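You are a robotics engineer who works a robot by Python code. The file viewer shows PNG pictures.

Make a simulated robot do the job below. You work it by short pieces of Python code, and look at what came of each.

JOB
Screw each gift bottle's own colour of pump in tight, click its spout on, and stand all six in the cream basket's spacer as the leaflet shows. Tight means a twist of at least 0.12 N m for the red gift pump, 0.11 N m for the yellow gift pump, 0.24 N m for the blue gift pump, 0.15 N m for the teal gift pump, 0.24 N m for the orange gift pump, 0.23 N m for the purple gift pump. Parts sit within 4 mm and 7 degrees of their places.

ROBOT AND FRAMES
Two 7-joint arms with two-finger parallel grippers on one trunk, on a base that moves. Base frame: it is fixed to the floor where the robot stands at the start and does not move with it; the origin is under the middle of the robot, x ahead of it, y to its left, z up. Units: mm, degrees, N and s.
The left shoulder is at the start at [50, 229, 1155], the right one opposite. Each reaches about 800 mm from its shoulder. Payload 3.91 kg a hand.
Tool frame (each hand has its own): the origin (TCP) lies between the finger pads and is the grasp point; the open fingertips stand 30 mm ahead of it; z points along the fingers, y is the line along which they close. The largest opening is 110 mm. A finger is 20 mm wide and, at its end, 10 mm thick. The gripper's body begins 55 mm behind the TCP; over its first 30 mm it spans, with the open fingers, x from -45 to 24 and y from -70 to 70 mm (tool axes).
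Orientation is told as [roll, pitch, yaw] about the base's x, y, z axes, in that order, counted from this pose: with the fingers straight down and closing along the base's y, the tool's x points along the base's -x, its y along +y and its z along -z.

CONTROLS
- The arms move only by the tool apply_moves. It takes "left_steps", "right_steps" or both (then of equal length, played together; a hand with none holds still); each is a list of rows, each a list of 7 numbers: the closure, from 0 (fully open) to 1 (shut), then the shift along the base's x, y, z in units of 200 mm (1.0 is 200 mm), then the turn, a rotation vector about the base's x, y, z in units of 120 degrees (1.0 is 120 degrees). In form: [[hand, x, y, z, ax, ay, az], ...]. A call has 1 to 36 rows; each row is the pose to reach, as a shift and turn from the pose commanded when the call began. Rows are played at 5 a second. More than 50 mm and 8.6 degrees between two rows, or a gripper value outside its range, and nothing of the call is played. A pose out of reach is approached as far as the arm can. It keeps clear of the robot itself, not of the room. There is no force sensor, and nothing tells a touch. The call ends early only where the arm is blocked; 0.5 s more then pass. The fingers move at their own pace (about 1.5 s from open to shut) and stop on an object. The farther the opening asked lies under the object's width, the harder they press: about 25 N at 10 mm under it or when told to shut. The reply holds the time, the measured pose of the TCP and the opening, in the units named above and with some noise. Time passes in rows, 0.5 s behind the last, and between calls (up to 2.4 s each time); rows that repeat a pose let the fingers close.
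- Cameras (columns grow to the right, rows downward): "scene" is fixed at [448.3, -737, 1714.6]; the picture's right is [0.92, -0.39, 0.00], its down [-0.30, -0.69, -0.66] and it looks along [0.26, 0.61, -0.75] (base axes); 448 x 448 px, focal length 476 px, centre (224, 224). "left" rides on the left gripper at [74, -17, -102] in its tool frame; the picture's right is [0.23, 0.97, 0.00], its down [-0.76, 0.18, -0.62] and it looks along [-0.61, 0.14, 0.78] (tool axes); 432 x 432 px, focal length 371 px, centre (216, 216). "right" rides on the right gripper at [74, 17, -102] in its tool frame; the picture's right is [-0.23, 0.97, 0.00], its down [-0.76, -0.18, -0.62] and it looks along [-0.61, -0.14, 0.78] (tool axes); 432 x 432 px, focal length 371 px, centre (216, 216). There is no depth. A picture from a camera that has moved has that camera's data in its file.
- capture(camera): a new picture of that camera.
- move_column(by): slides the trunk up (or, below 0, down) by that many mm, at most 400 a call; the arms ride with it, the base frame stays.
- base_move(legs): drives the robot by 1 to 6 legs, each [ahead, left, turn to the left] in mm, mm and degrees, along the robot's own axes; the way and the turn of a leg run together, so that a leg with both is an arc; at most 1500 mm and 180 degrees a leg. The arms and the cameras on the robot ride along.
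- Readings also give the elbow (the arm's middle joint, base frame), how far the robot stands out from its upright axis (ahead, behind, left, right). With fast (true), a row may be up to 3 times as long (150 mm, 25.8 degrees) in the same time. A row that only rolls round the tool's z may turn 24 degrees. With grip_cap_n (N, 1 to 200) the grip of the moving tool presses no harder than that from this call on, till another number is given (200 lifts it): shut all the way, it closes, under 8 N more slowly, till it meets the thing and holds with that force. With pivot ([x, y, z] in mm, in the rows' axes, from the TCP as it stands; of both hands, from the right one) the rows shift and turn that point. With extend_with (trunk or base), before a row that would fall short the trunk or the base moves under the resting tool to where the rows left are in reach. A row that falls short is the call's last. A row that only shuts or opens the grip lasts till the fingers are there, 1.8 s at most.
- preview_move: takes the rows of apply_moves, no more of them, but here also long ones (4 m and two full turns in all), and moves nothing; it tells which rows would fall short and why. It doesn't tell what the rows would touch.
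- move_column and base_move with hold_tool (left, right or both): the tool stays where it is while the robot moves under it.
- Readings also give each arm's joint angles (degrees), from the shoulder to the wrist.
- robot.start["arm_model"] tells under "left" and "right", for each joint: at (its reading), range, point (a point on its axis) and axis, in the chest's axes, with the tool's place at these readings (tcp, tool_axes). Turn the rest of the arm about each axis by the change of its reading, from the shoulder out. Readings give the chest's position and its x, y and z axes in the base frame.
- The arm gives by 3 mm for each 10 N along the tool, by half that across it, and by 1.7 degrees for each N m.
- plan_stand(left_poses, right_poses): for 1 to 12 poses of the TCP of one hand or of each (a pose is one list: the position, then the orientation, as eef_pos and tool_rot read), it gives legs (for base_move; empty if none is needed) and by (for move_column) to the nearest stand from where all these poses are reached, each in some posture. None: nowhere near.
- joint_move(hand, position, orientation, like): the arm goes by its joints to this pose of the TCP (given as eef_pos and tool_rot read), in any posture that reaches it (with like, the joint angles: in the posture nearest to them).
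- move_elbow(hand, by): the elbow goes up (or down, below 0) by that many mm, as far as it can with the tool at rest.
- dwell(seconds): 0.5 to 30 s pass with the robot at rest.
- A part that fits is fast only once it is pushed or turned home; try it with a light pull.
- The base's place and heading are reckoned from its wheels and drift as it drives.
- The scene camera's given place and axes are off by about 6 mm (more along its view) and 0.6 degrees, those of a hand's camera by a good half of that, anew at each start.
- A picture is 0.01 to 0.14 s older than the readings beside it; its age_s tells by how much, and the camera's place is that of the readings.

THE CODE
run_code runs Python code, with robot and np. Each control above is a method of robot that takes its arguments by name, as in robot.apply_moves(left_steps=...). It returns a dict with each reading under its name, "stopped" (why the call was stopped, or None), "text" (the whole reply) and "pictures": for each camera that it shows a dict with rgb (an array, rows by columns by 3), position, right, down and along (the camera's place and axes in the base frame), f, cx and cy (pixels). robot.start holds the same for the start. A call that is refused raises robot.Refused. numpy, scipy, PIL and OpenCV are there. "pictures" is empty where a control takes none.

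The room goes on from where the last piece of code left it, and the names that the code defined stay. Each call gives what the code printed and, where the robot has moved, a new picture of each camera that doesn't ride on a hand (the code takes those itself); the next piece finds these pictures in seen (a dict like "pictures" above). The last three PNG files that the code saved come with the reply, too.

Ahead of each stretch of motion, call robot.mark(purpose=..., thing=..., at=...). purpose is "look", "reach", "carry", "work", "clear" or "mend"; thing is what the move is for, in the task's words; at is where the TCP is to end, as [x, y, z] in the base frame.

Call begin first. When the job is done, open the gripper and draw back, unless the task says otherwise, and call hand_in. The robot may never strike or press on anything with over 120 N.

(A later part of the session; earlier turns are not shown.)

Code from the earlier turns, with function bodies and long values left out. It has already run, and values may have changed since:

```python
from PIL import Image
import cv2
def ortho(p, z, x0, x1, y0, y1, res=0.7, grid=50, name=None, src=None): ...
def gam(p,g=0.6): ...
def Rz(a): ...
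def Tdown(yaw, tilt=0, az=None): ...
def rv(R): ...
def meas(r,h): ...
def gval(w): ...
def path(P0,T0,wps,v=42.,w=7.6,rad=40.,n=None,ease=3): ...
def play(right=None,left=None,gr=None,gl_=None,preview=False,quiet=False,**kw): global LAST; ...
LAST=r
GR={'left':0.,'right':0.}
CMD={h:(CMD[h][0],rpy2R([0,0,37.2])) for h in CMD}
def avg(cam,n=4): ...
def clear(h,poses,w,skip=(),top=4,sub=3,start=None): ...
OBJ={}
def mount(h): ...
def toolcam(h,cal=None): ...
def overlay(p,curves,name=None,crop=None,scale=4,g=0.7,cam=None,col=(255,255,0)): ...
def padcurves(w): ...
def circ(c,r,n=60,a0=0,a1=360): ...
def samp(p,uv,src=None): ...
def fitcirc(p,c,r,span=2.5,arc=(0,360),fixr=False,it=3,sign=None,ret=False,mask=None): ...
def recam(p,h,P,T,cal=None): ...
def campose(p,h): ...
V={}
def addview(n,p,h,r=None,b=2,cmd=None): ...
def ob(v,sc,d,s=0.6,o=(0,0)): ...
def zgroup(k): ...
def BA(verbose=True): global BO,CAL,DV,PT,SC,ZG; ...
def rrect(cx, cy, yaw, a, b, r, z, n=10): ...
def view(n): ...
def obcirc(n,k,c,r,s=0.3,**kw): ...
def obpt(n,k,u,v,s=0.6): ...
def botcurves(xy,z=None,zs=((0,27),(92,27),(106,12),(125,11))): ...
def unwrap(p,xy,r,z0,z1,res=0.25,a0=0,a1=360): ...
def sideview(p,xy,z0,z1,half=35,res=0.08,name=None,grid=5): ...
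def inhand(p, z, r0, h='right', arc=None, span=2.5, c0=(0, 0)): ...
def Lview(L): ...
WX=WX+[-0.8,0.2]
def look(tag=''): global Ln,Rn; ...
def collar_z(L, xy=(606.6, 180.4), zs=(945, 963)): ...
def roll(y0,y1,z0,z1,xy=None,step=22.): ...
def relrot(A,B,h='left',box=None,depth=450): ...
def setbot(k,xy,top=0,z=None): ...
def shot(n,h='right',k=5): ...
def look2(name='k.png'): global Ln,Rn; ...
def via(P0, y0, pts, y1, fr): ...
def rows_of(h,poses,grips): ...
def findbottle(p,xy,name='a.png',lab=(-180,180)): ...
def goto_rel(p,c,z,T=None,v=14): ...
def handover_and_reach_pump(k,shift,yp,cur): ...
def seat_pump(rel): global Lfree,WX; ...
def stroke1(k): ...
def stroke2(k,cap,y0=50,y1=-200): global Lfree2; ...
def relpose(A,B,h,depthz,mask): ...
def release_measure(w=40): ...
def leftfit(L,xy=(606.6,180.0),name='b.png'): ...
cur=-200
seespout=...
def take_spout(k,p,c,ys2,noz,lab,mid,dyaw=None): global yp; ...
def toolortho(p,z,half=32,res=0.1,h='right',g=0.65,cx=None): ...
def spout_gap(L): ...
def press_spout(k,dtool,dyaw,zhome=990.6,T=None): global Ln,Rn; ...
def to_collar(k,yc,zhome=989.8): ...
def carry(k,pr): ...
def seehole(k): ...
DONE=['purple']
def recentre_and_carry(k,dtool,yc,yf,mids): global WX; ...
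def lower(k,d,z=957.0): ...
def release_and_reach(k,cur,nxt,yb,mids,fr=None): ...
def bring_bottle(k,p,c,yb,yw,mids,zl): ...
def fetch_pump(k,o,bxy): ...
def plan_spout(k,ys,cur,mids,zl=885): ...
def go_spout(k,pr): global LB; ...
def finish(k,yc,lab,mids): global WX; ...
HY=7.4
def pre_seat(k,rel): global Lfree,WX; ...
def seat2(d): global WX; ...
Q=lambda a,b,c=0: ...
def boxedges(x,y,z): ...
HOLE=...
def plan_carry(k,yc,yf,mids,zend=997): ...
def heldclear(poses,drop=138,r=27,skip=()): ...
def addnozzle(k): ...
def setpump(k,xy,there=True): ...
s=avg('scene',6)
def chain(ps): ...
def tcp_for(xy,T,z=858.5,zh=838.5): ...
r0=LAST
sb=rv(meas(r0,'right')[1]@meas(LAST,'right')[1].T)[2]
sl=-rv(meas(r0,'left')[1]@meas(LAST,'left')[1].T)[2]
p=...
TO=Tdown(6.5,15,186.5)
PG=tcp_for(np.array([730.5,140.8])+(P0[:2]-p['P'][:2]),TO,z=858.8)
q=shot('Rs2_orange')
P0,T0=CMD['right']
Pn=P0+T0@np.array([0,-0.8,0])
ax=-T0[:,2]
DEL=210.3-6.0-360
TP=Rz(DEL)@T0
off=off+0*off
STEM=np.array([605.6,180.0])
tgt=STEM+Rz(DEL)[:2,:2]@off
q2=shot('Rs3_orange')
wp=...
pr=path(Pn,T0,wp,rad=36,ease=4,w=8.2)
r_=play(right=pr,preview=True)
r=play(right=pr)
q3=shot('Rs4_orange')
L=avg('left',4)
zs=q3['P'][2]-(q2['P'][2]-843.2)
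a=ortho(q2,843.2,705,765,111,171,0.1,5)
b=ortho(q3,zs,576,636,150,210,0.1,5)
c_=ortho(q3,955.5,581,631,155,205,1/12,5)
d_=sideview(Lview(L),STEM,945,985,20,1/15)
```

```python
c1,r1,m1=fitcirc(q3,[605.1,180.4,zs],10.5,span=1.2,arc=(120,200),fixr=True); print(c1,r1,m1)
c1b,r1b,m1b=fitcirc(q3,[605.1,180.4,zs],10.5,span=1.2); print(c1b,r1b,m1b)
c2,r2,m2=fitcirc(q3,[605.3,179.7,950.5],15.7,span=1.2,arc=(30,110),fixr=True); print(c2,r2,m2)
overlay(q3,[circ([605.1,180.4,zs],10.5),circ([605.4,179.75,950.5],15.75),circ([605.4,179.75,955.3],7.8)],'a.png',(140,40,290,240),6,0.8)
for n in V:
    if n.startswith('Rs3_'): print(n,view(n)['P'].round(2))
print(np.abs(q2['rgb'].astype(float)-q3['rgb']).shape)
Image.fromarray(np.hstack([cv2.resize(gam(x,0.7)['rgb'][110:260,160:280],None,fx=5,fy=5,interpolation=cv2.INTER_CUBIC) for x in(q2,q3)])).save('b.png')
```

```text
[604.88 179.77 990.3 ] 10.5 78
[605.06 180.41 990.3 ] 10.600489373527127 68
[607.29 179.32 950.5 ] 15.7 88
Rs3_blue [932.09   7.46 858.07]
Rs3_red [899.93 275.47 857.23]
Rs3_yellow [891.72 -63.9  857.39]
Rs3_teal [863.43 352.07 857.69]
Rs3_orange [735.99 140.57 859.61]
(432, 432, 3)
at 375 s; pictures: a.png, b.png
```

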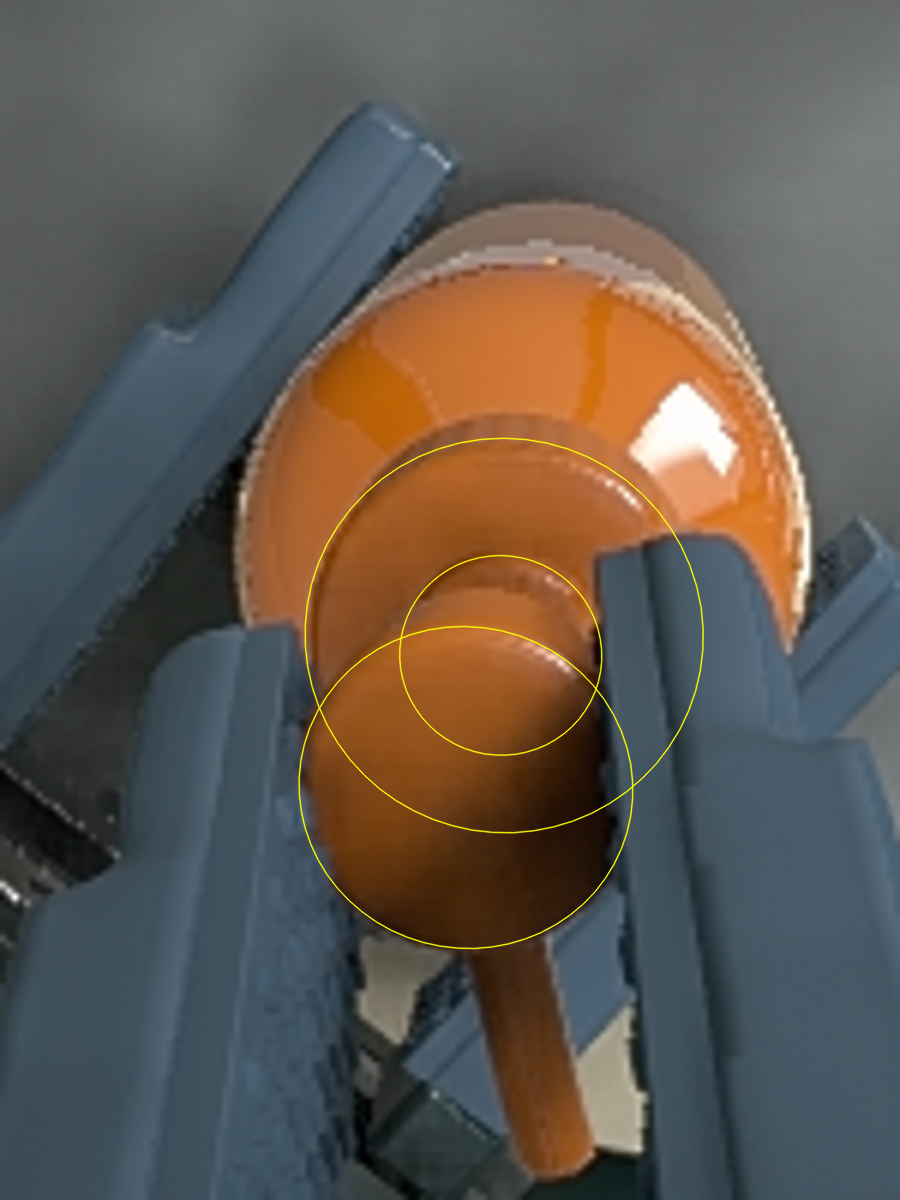

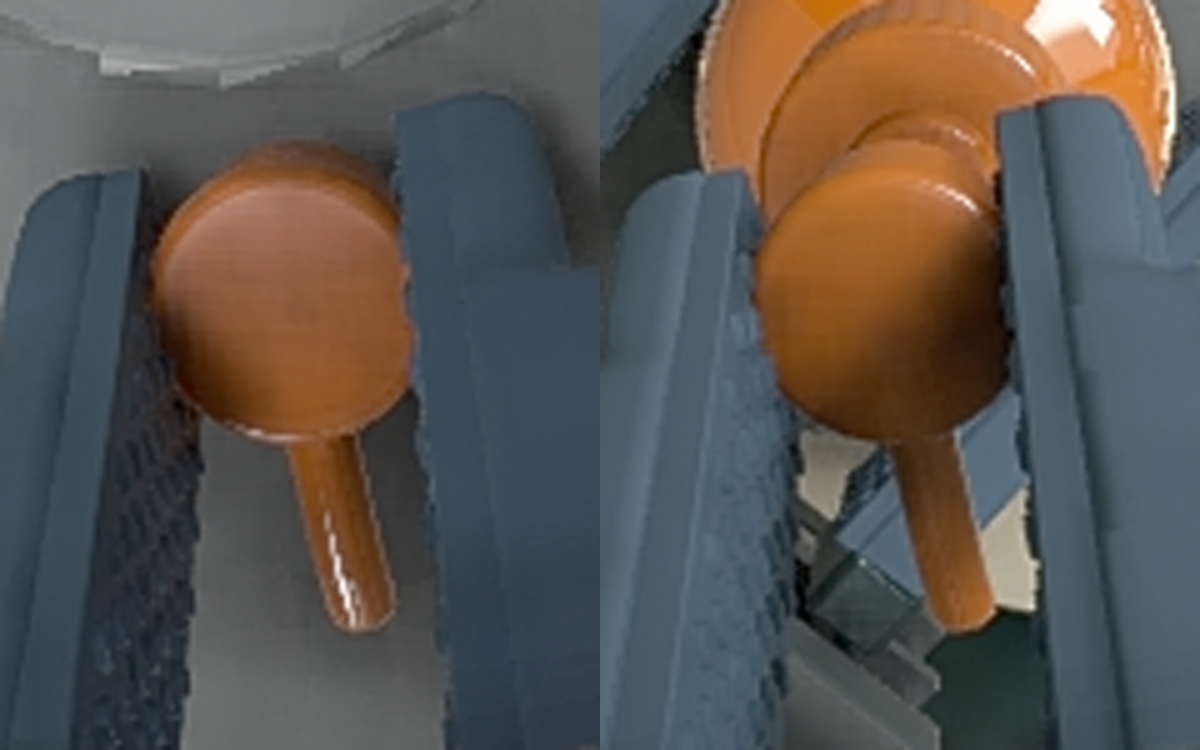

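```python
P0,T0=CMD['right']; dt=np.linalg.solve(T0[:2,:2],np.array([0.35,-0.7])); print(dt)
r_=play(right=[(np.r_[P0[:2]+[0.35,-0.7],z],T0) for z in(1000,992,985)],preview=True); assert 'every row is in reach' in r_['text']
press_spout('orange',tuple(dt),0,991.7)
```

```text
[-0.06  0.78]
every row is in reach
["right joints allow a turn about the tool's z of: [90.0, -250.0]"]
t=376.2 right pos [599.1 176.4 990.1] rot [0.0, 15.3, -149.2] w 18.9 dP [-0.8   0.37  4.9 ] dR [ 0.15 -0.26  0.  ] q [80.1, 64.8, -74.7, 143.3, -102.6, 95.3, 82.7] elbow [667.0, -128.9, 1131.3] chestz 1154.7
["right joints allow a turn about the tool's z of: [90.0, -250.0]"]
t=377.3 right pos [599.8 177.9 992.1] rot [-0.1, 14.8, -149.1] w 18.9 dP [-0.1   1.87 -2.1 ] dR [-0.02  0.22  0.13] q [80.4, 64.4, -74.3, 143.0, -101.7, 95.9, 82.7] elbow [666.5, -125.8, 1135.3] chestz 1154.5
pressed z 990.1 pulled z 992.1
at 377 s; pictures: scene, k.png
```

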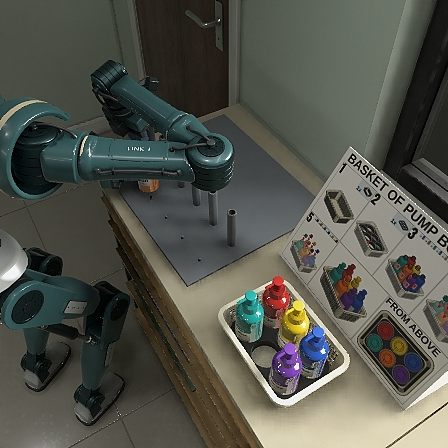

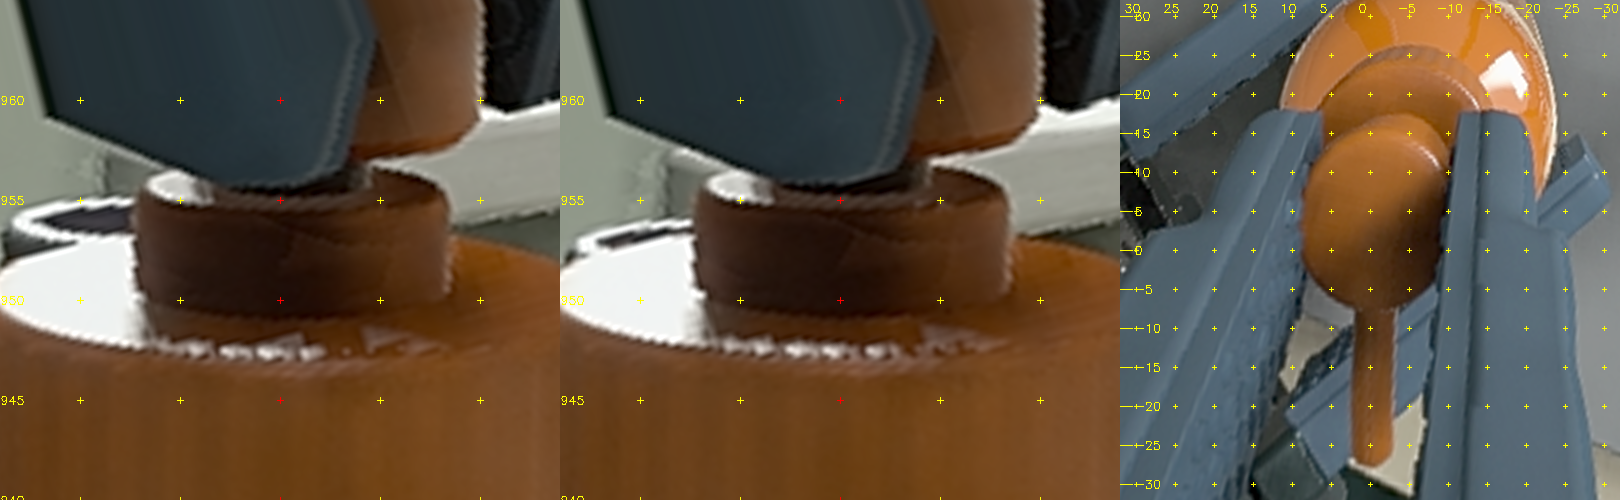

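```python
WX=np.array([605.9,179.4]); o=to_collar('orange',-149.7,991.5); d=o[0]-np.array([1.4,0.5]); print(d)
L=avg('left',5); cc=leftfit(L,xy=(605.6,179.9))
```

```text
spout top in hand (array([ 0.83, -0.18]), 10.52, 79)
[-0.57 -0.68]
collar edges -15.5 15.95 centre [605.48 179.71]
at 379 s; pictures: scene, a.png, b.png
```

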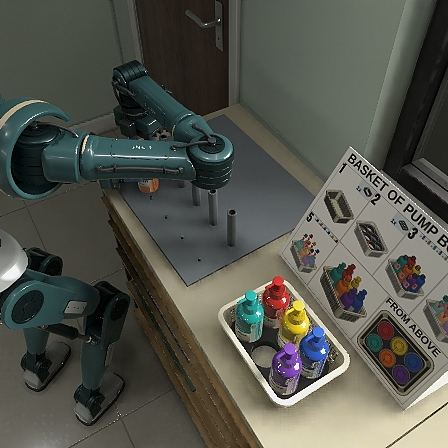

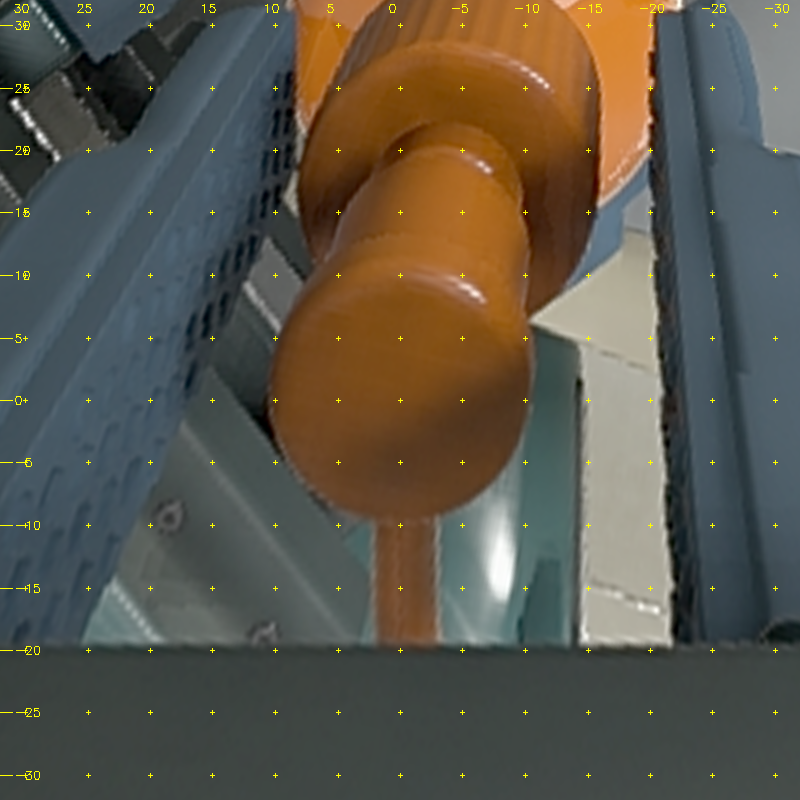

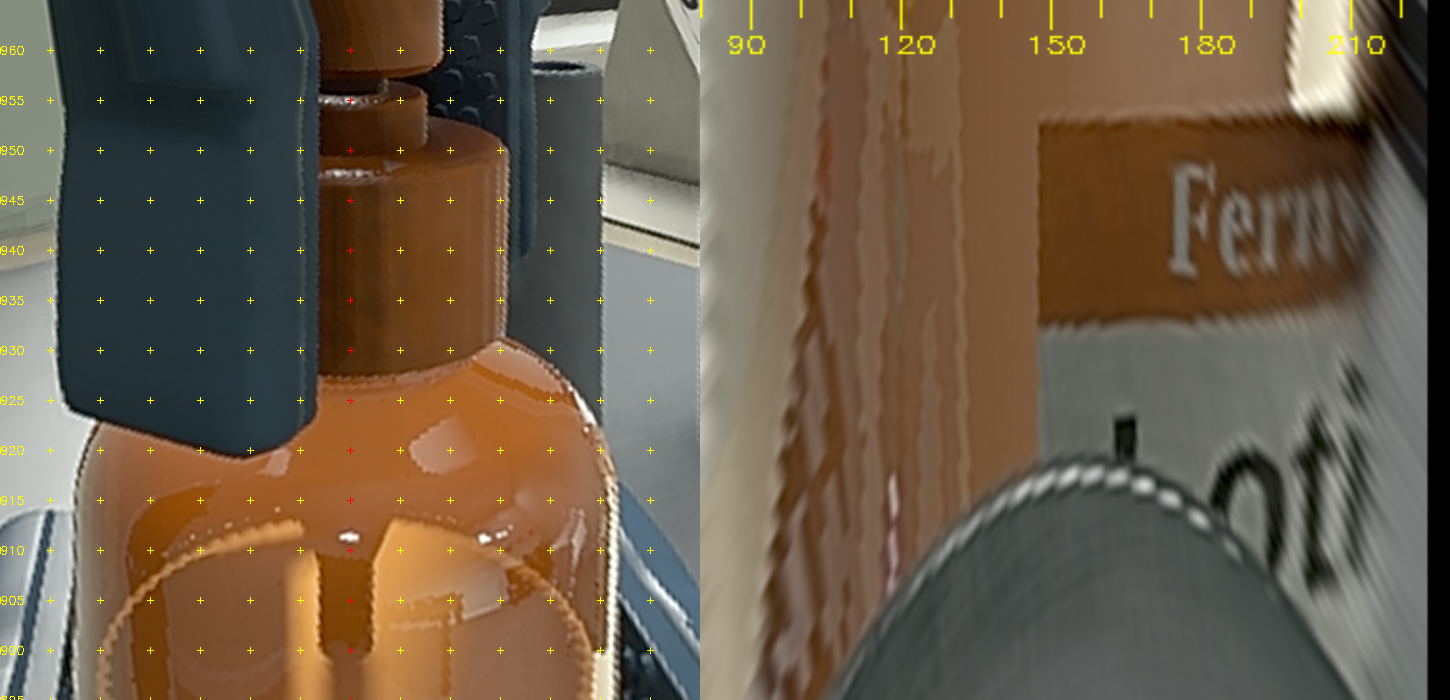

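```python
HOLE['orange']=HOLE['orange']+np.array([0.1,0.5])
p,d=recentre_and_carry('orange',np.array([0.,0.]),-149.7,-172.1,[(612,0,1085),(650,-240,1130)]); print(d)
```

```text
23
load clear: [('n_yellow', (3.6, 18)), ('b_yellow', (6.1, 19)), ('b_teal', (7.1, 22)), ('b_purple', (8.2, 19))]
right clear: [('b_teal', (21.5, 'finger', 22)), ('b_purple', (22.4, 'finger', 22)), ('n_yellow', (25.4, 'finger', 22)), ('n_teal', (32.1, 'finger', 22))]
every row is in reach
["left joints allow a turn about the tool's z of: [130.0, -110.0]", "right joints allow a turn about the tool's z of: [190.0, -150.0]"]
t=385.5 right pos [ 673.8 -381.2  996.9] rot [0.2, 0.1, -172.0] w 30.6 dP [ 1.8  -0.59 -0.1 ] dR [-0.18 -0.13  0.1 ] q [77.2, 132.0, -84.7, 84.2, -81.1, 86.6, -18.6] elbow [382.2, -306.8, 1199.5] chestz 1155.8
t=385.5 left pos [596.7 183.  895. ] rot [-44.0, 89.8, 114.1] w 80.2 dP [-0.83 -0.25  0.  ] dR [0.18 0.08 0.1 ] q [39.8, 7.6, -94.8, 100.1, -52.2, -36.2, -88.6] elbow [252.8, 501.0, 915.3] chestz 1155.8
own [-0.68 -0.35] 58 rel [-1.77  0.03]
foot rel [-0.66 -1.91] 68 P [ 673.09 -380.99  996.81]
[-1.11  1.94]
at 386 s; pictures: scene, r.png
```

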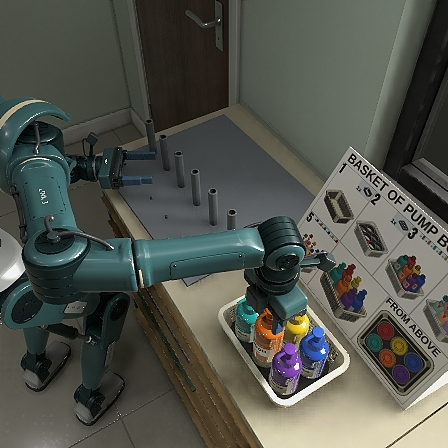

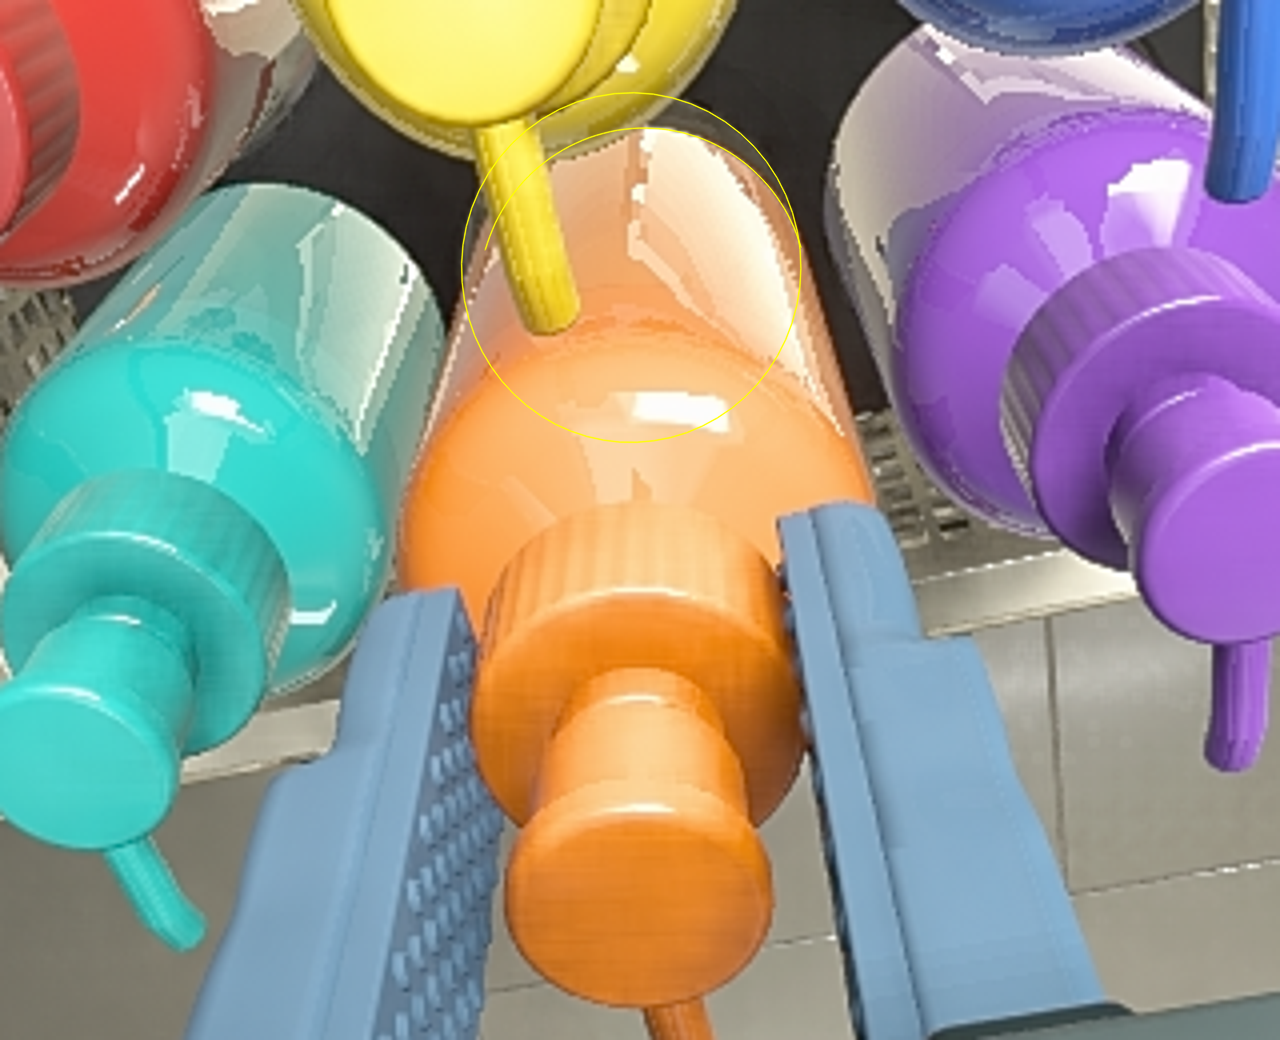

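```python
p=lower('orange',(-0.8,1.4),957.2)
```

```text
["right joints allow a turn about the tool's z of: [190.0, -150.0]"]
t=387.2 right pos [ 672.5 -377.7  956.8] rot [0.2, 0.1, -172.0] w 30.6 dP [ 1.3   1.51 -0.4 ] dR [-0.18 -0.13  0.1 ] q [79.0, 131.6, -91.5, 85.4, -81.9, 80.8, -17.8] elbow [380.3, -307.1, 1195.0] chestz 1155.8
cam z [1.7  0.91 0.24]
at 387 s; pictures: scene, r.png
```

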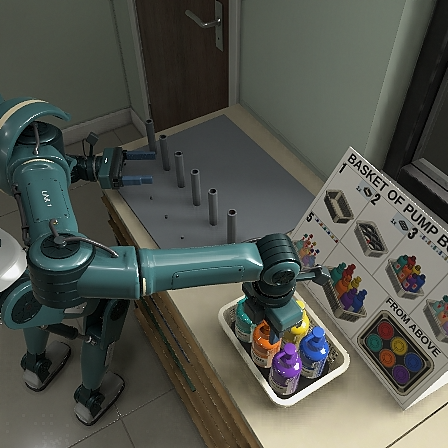

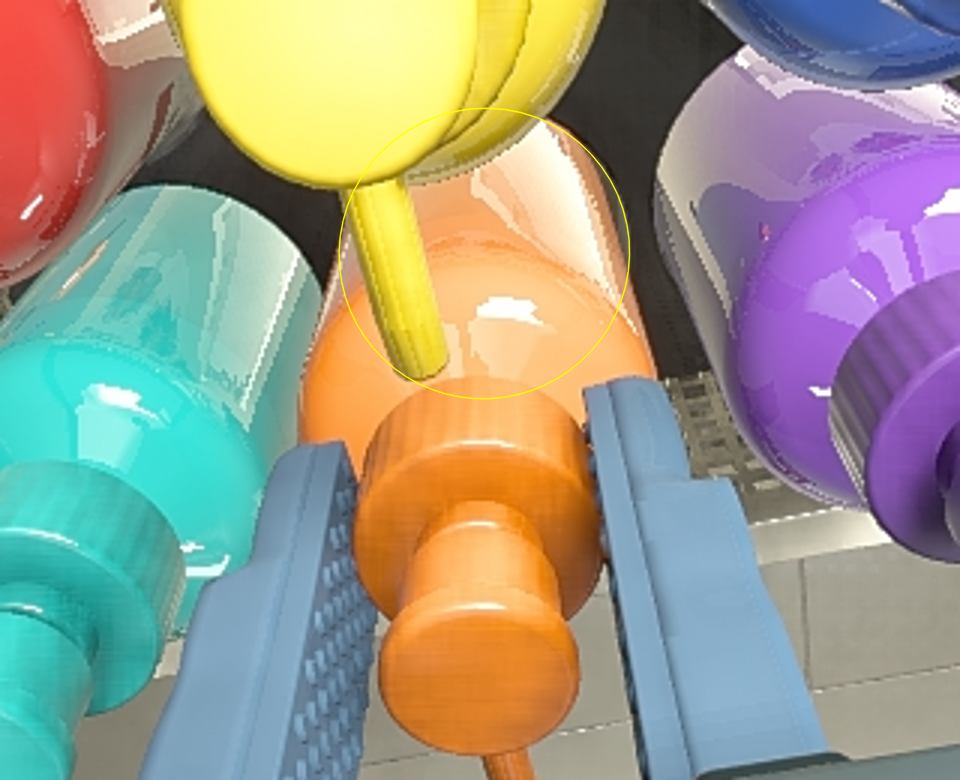

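```python
P0,T0=CMD['right']; Pd=P0+[0,0,-1.0]; setbot('orange',P0[:2],2); DONE.append('orange')
robot.mark(purpose='clear',thing='orange gift bottle',at=[*Pd[:2],1075])
r=play(right=[(Pd,T0)]*3,gr=[1,gval(42)],quiet=True); q=shot('Ro_orange')
print('spout top before/after letting go',inhand(view('Rl_orange'),-13.5,10.6,span=2.2,c0=(1.5,.5)),inhand(q,-13.5,10.6,span=2.5,c0=(1.5,.5)))
pr=path(Pd,T0,[(np.r_[Pd[:2],1075.],T0)],v=36,ease=3); clear('right',pr,42,skip=('b_orange',))
r=play(right=pr); p=shot('Rfin')
Image.fromarray(cv2.resize(gam(p,0.8)['rgb'],None,fx=2.5,fy=2.5,interpolation=cv2.INTER_CUBIC)).save('a.png')
ortho(p,972,620,760,-480,-280,0.2,10,name='b.png')
```

```text
spout top before/after letting go (array([0.88, 0.6 ]), 10.61, 65) (array([0.44, 1.32]), 10.65, 68)
right clear: [('b_teal', (10.6, 'finger', 1)), ('b_purple', (14.7, 'finger', 1)), ('n_teal', (18.7, 'finger', 1)), ('n_purple', (22.6, 'finger', 1))]
["right joints allow a turn about the tool's z of: [270.0, -150.0]"]
t=389.8 right pos [ 671.  -380.5 1073.2] rot [0.2, 0.1, -172.0] w 41.7 dP [-0.2  -1.29 -1.8 ] dR [-0.18 -0.13  0.1 ] q [70.7, 132.7, -70.7, 81.4, -78.0, 96.5, -19.4] elbow [381.7, -300.8, 1222.9] chestz 1154.4
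at 390 s; pictures: scene, a.png, b.png
```

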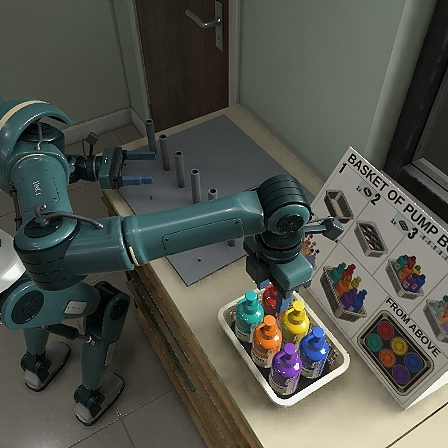

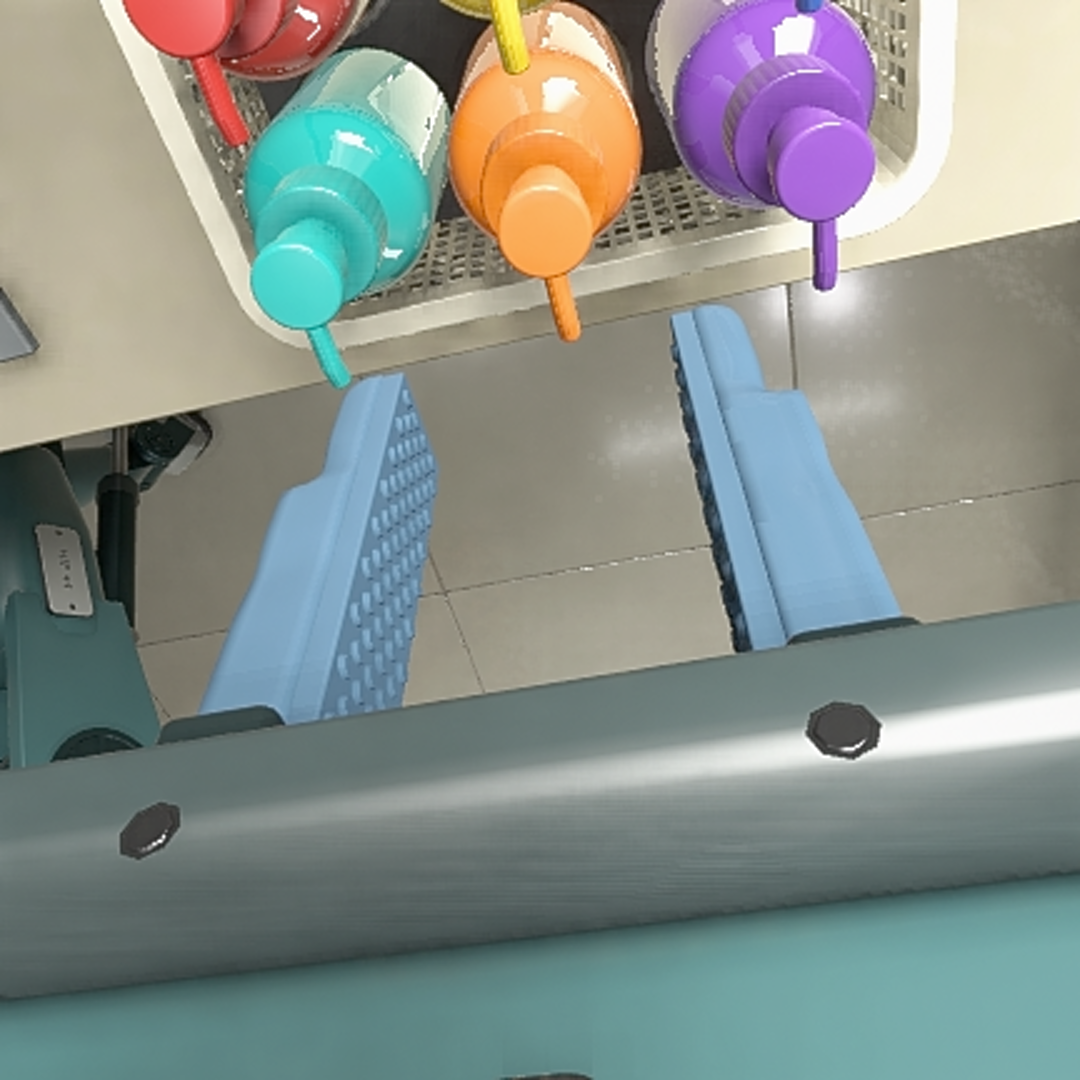

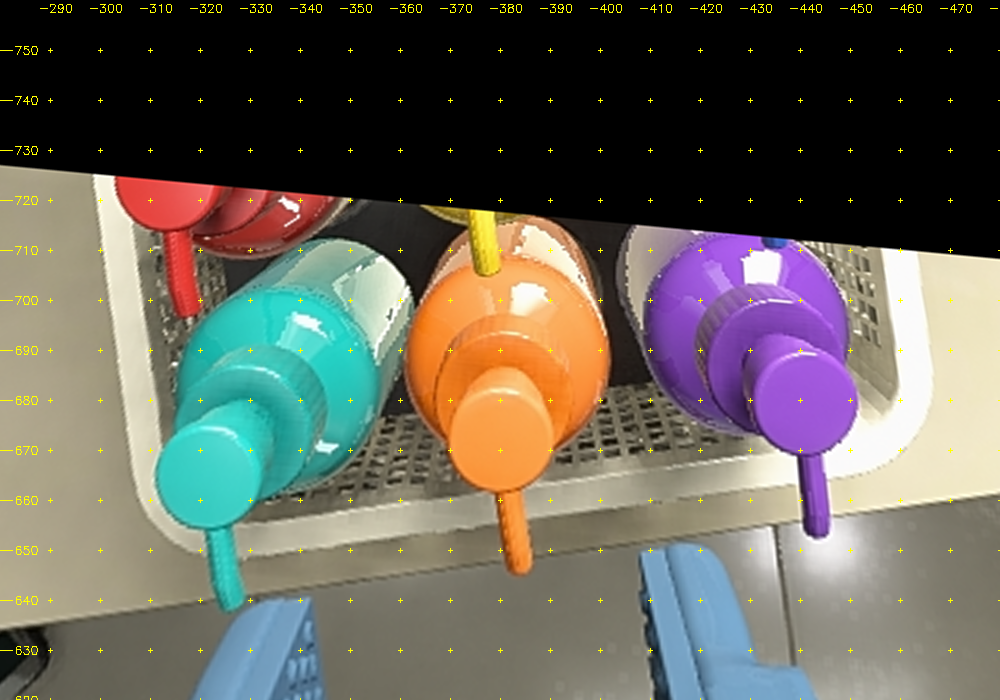

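```python
P0,T0=CMD['right']; PL,TL_=CMD['left']
PR1=np.array([520.,-260.,1100.]); PL1=PL-TL_[:,2]*120+[0,0,25]
n=8
pr=path(P0,T0,[(PR1,T0)],n=n); pl=path(PL,TL_,[(PL1,TL_)],n=n); print(len(pr),len(pl),PL1)
clear('right',pr,110); 
r_=play(right=pr,left=pl,preview=True); assert 'fall short' not in r_['text']
robot.mark(purpose='clear',thing='cream basket',at=PR1.tolist())
r=play(right=pr,left=pl,gr=0.0,gl_=0.0)
s=avg('scene',10); q=dict(s); q.update({k:SC[k] for k in('position','right','down','along')})
cur=[circ([*HOLE[j],972.5],10.4) for j in HOLE]+[np.array([[*(HOLE[j]+Rz(HY+180)[:2,0]*t),967-0.1*(t-10)] for t in(10,27)]) for j in HOLE]
a=overlay(q,[],None,(205,260,365,415),6,0.8); b=overlay(q,cur,None,(205,260,365,415),6,0.8)
Image.fromarray(np.hstack([a,b])).save('a.png')
```

```text
8 8 [486.27 228.2  920.  ]
right clear: [('b_purple', (67.8, 'finger', 0)), ('b_teal', (67.8, 'finger', 0)), ('b_orange', (73.9, 'finger', 1)), ('n_teal', (74.8, 'finger', 0))]
right hand would fall short: row 7, 8 (row 7: joint 1, 2 at its end (1 is at the shoulder); short by 10.0 mm and 0.0 degrees; another posture of the arm reaches the last pose; with extend_with the robot looks for a place from which the rows are in reach)
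Traceback (most recent call last):
  File "code139", line 6, in <module>
    r_=play(right=pr,left=pl,preview=True); assert 'fall short' not in r_['text']
                                                   ^^^^^^^^^^^^^^^^^^^^^^^^^^^^^^
AssertionError
at 390 s; pictures: scene
```

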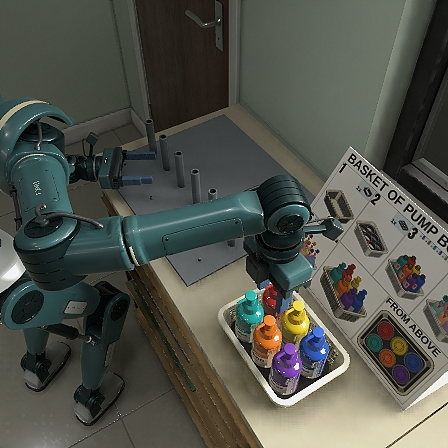

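```python
PR1=np.array([600.,-160.,1110.])
pr=path(P0,T0,[(PR1,T0)],n=9); pl=path(PL,TL_,[(PL1,TL_)],n=9)
clear('right',pr,110)
r_=play(right=pr,left=pl,preview=True); assert 'fall short' not in r_['text']
robot.mark(purpose='clear',thing='cream basket',at=PR1.tolist())
r=play(right=pr,left=pl,gr=0.0,gl_=0.0)
s=avg('scene',10); q=dict(s); q.update({k:SC[k] for k in('position','right','down','along')})
cur=[circ([*HOLE[j],972.5],10.4) for j in HOLE]+[np.array([[*(HOLE[j]+Rz(HY+180)[:2,0]*t),967-0.1*(t-10)] for t in(10,27)]) for j in HOLE]
a=overlay(q,[],None,(205,260,365,415),6,0.8); b=overlay(q,cur,None,(205,260,365,415),6,0.8)
Image.fromarray(np.hstack([a,b])).save('a.png')
overlay(q,[],'b.png',(275,135,448,420),5,0.8)
```

```text
right clear: [('b_purple', (68.2, 'finger', 0)), ('b_teal', (68.2, 'finger', 0)), ('b_orange', (71.9, 'finger', 1)), ('n_teal', (75.4, 'finger', 0))]
every row is in reach
["left joints allow a turn about the tool's z of: [120.0, -120.0]", "right joints allow a turn about the tool's z of: [150.0, -200.0]"]
t=392.0 right pos [ 599.1 -158.7 1110.5] rot [0.1, 0.0, -172.3] w 109.5 dP [-0.9  1.3  0.5] dR [-0.1  -0.01 -0.2 ] q [69.9, 141.8, -53.3, 127.8, -62.9, 98.4, 22.5] elbow [335.9, -293.2, 1243.9] chestz 1155.9
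t=392.0 left pos [484.  229.2 919.1] rot [-43.4, 89.9, 114.7] w 110.2 dP [-2.27  1.   -0.9 ] dR [0.09 0.04 0.1 ] q [37.3, 26.8, -99.8, 124.9, -55.4, -42.5, -93.0] elbow [172.9, 563.1, 927.5] chestz 1155.9
at 392 s; pictures: scene, a.png, b.png
```

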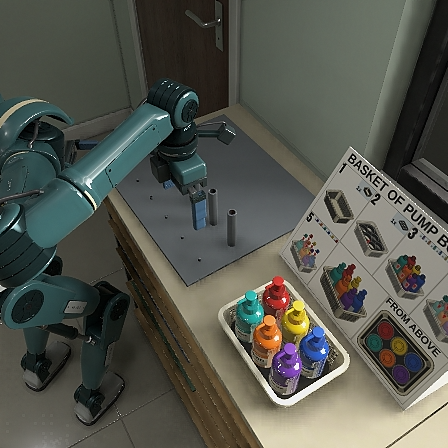

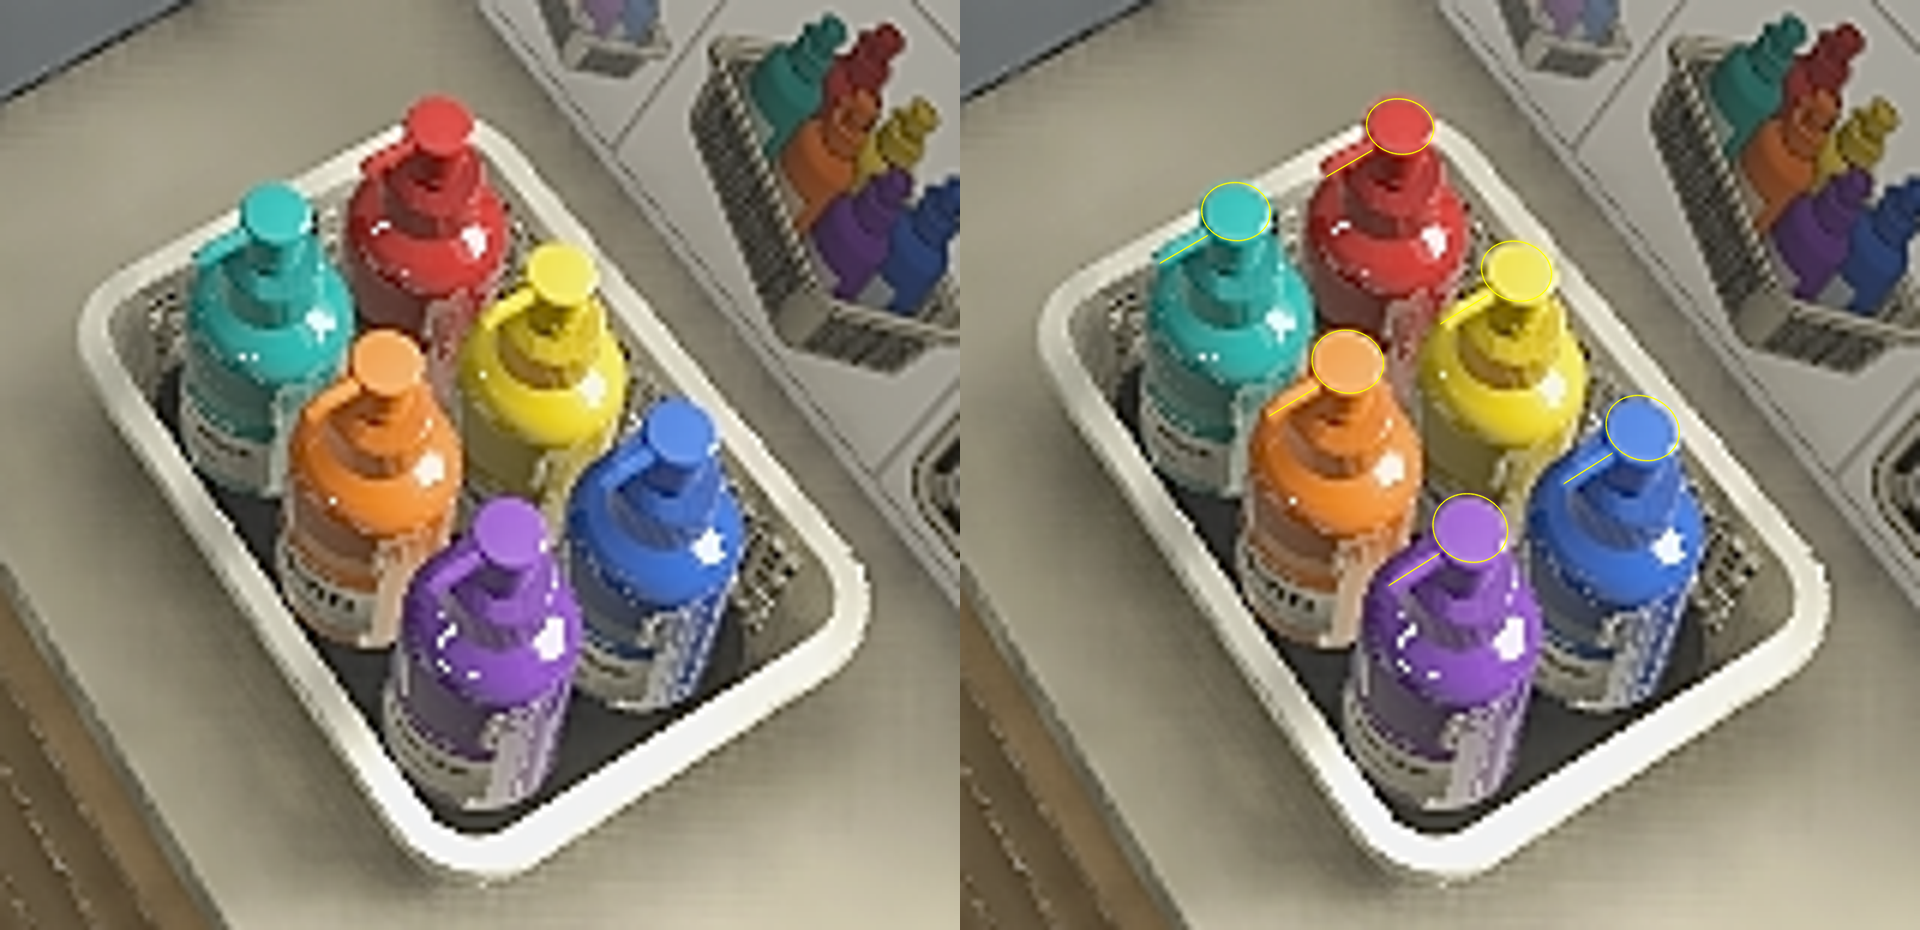

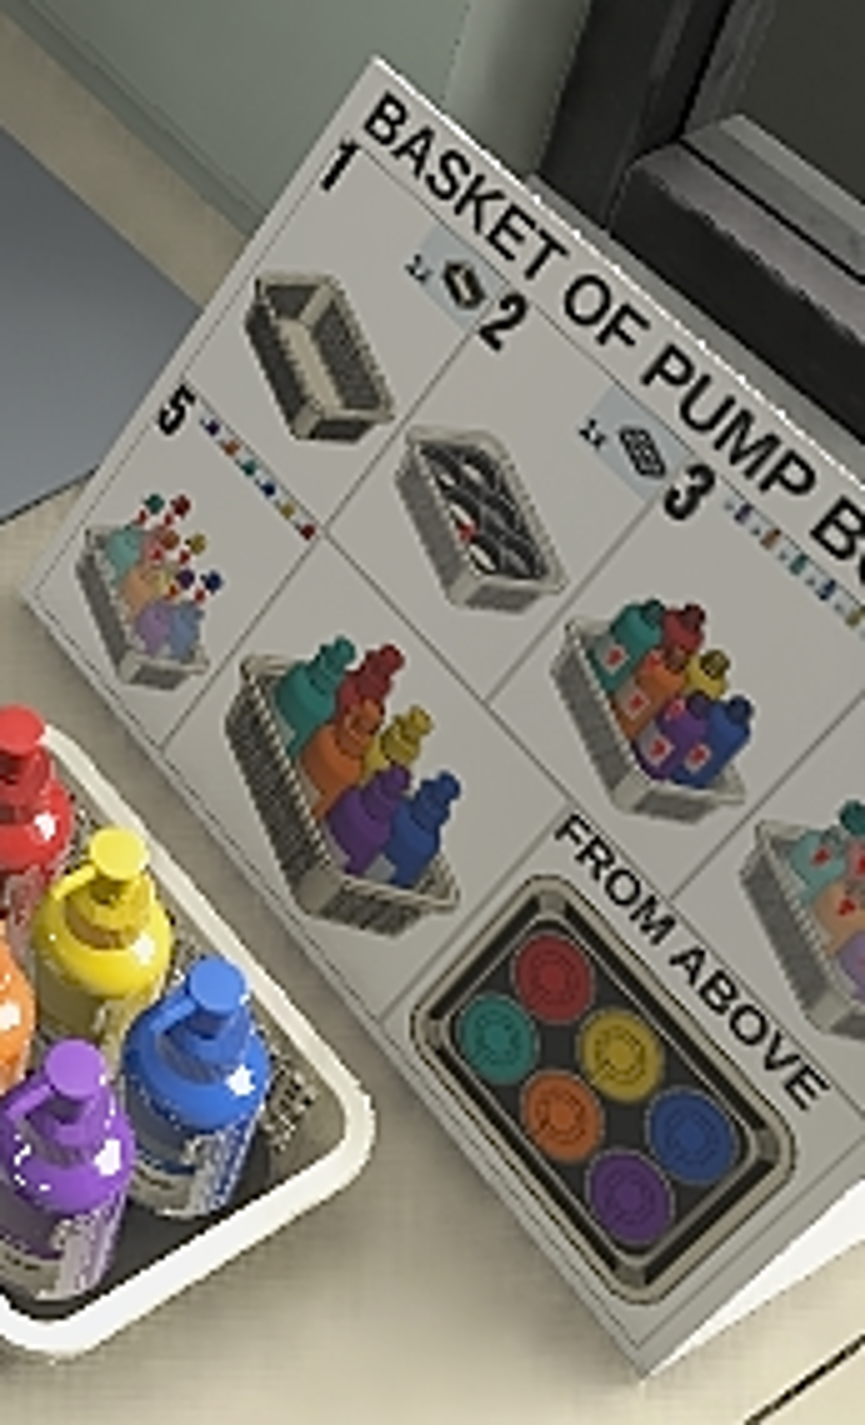

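```python
s0=robot.start['pictures']['scene']['rgb']; s1=s['rgb']
Image.fromarray(np.hstack([cv2.resize(x[90:448,90:448],None,fx=2.6,fy=2.6,interpolation=cv2.INTER_CUBIC) for x in(s0,s1)])).save('a.png')
```

```text
at 392 s; pictures: a.png
```

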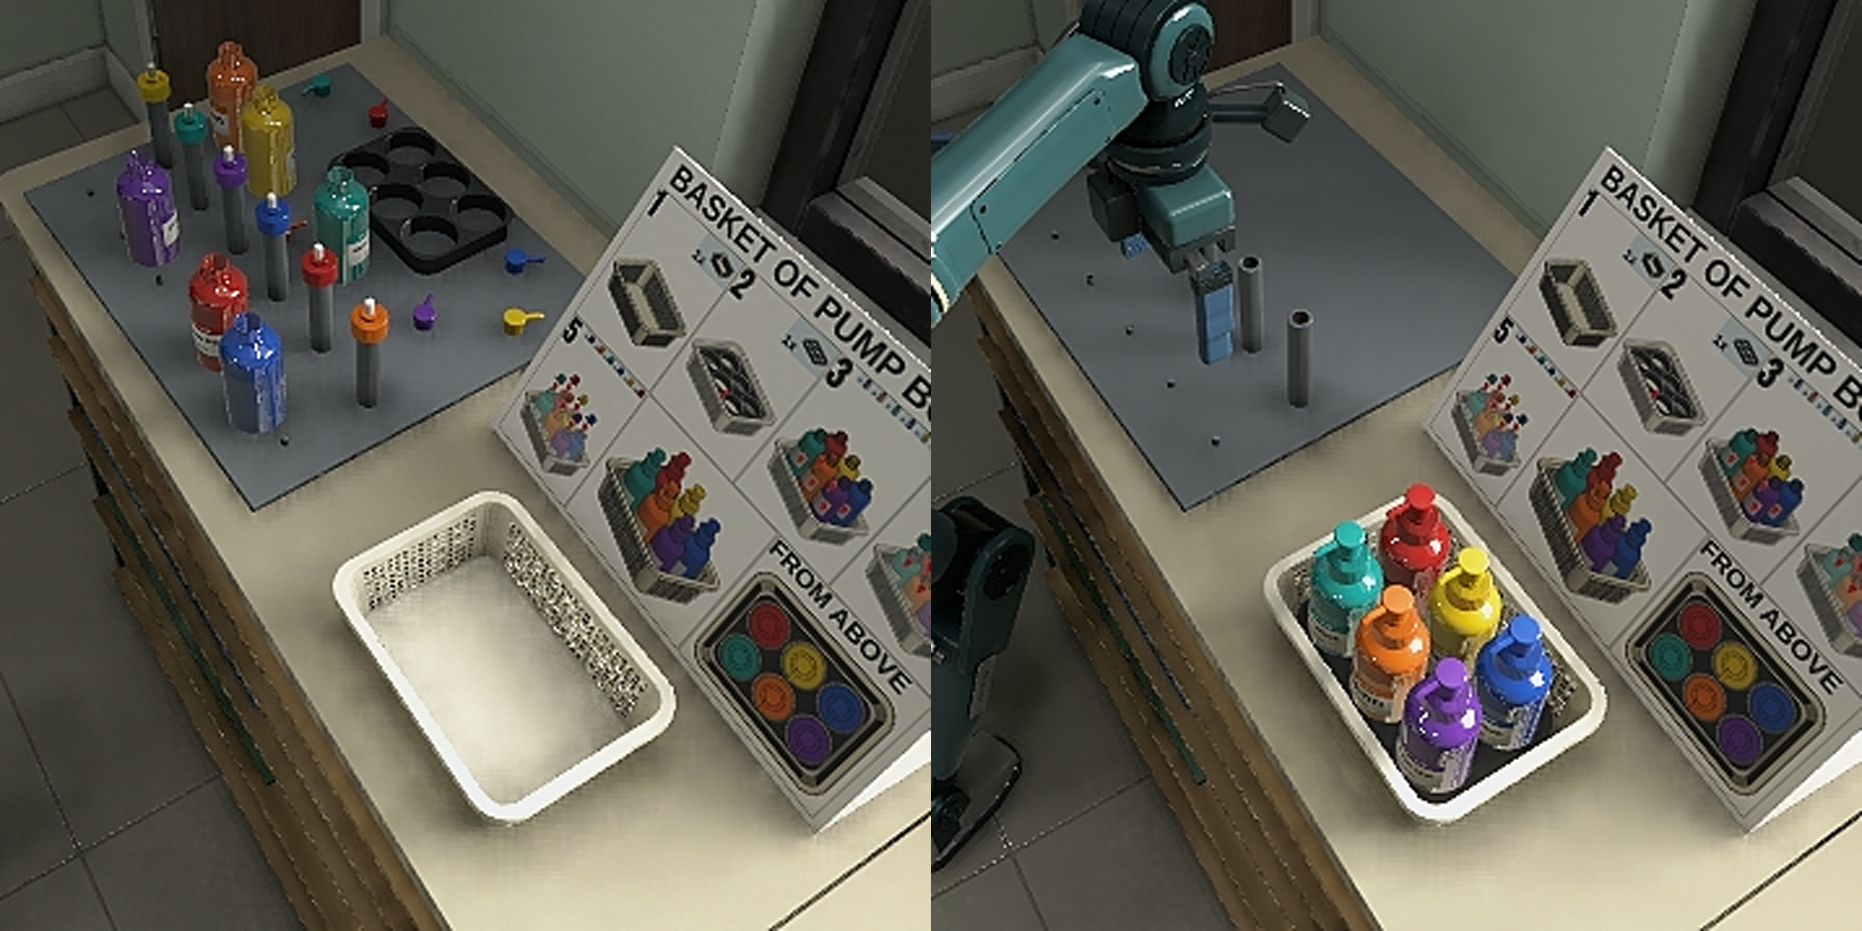

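Request:
hand_in()

```text
Handed in.
```

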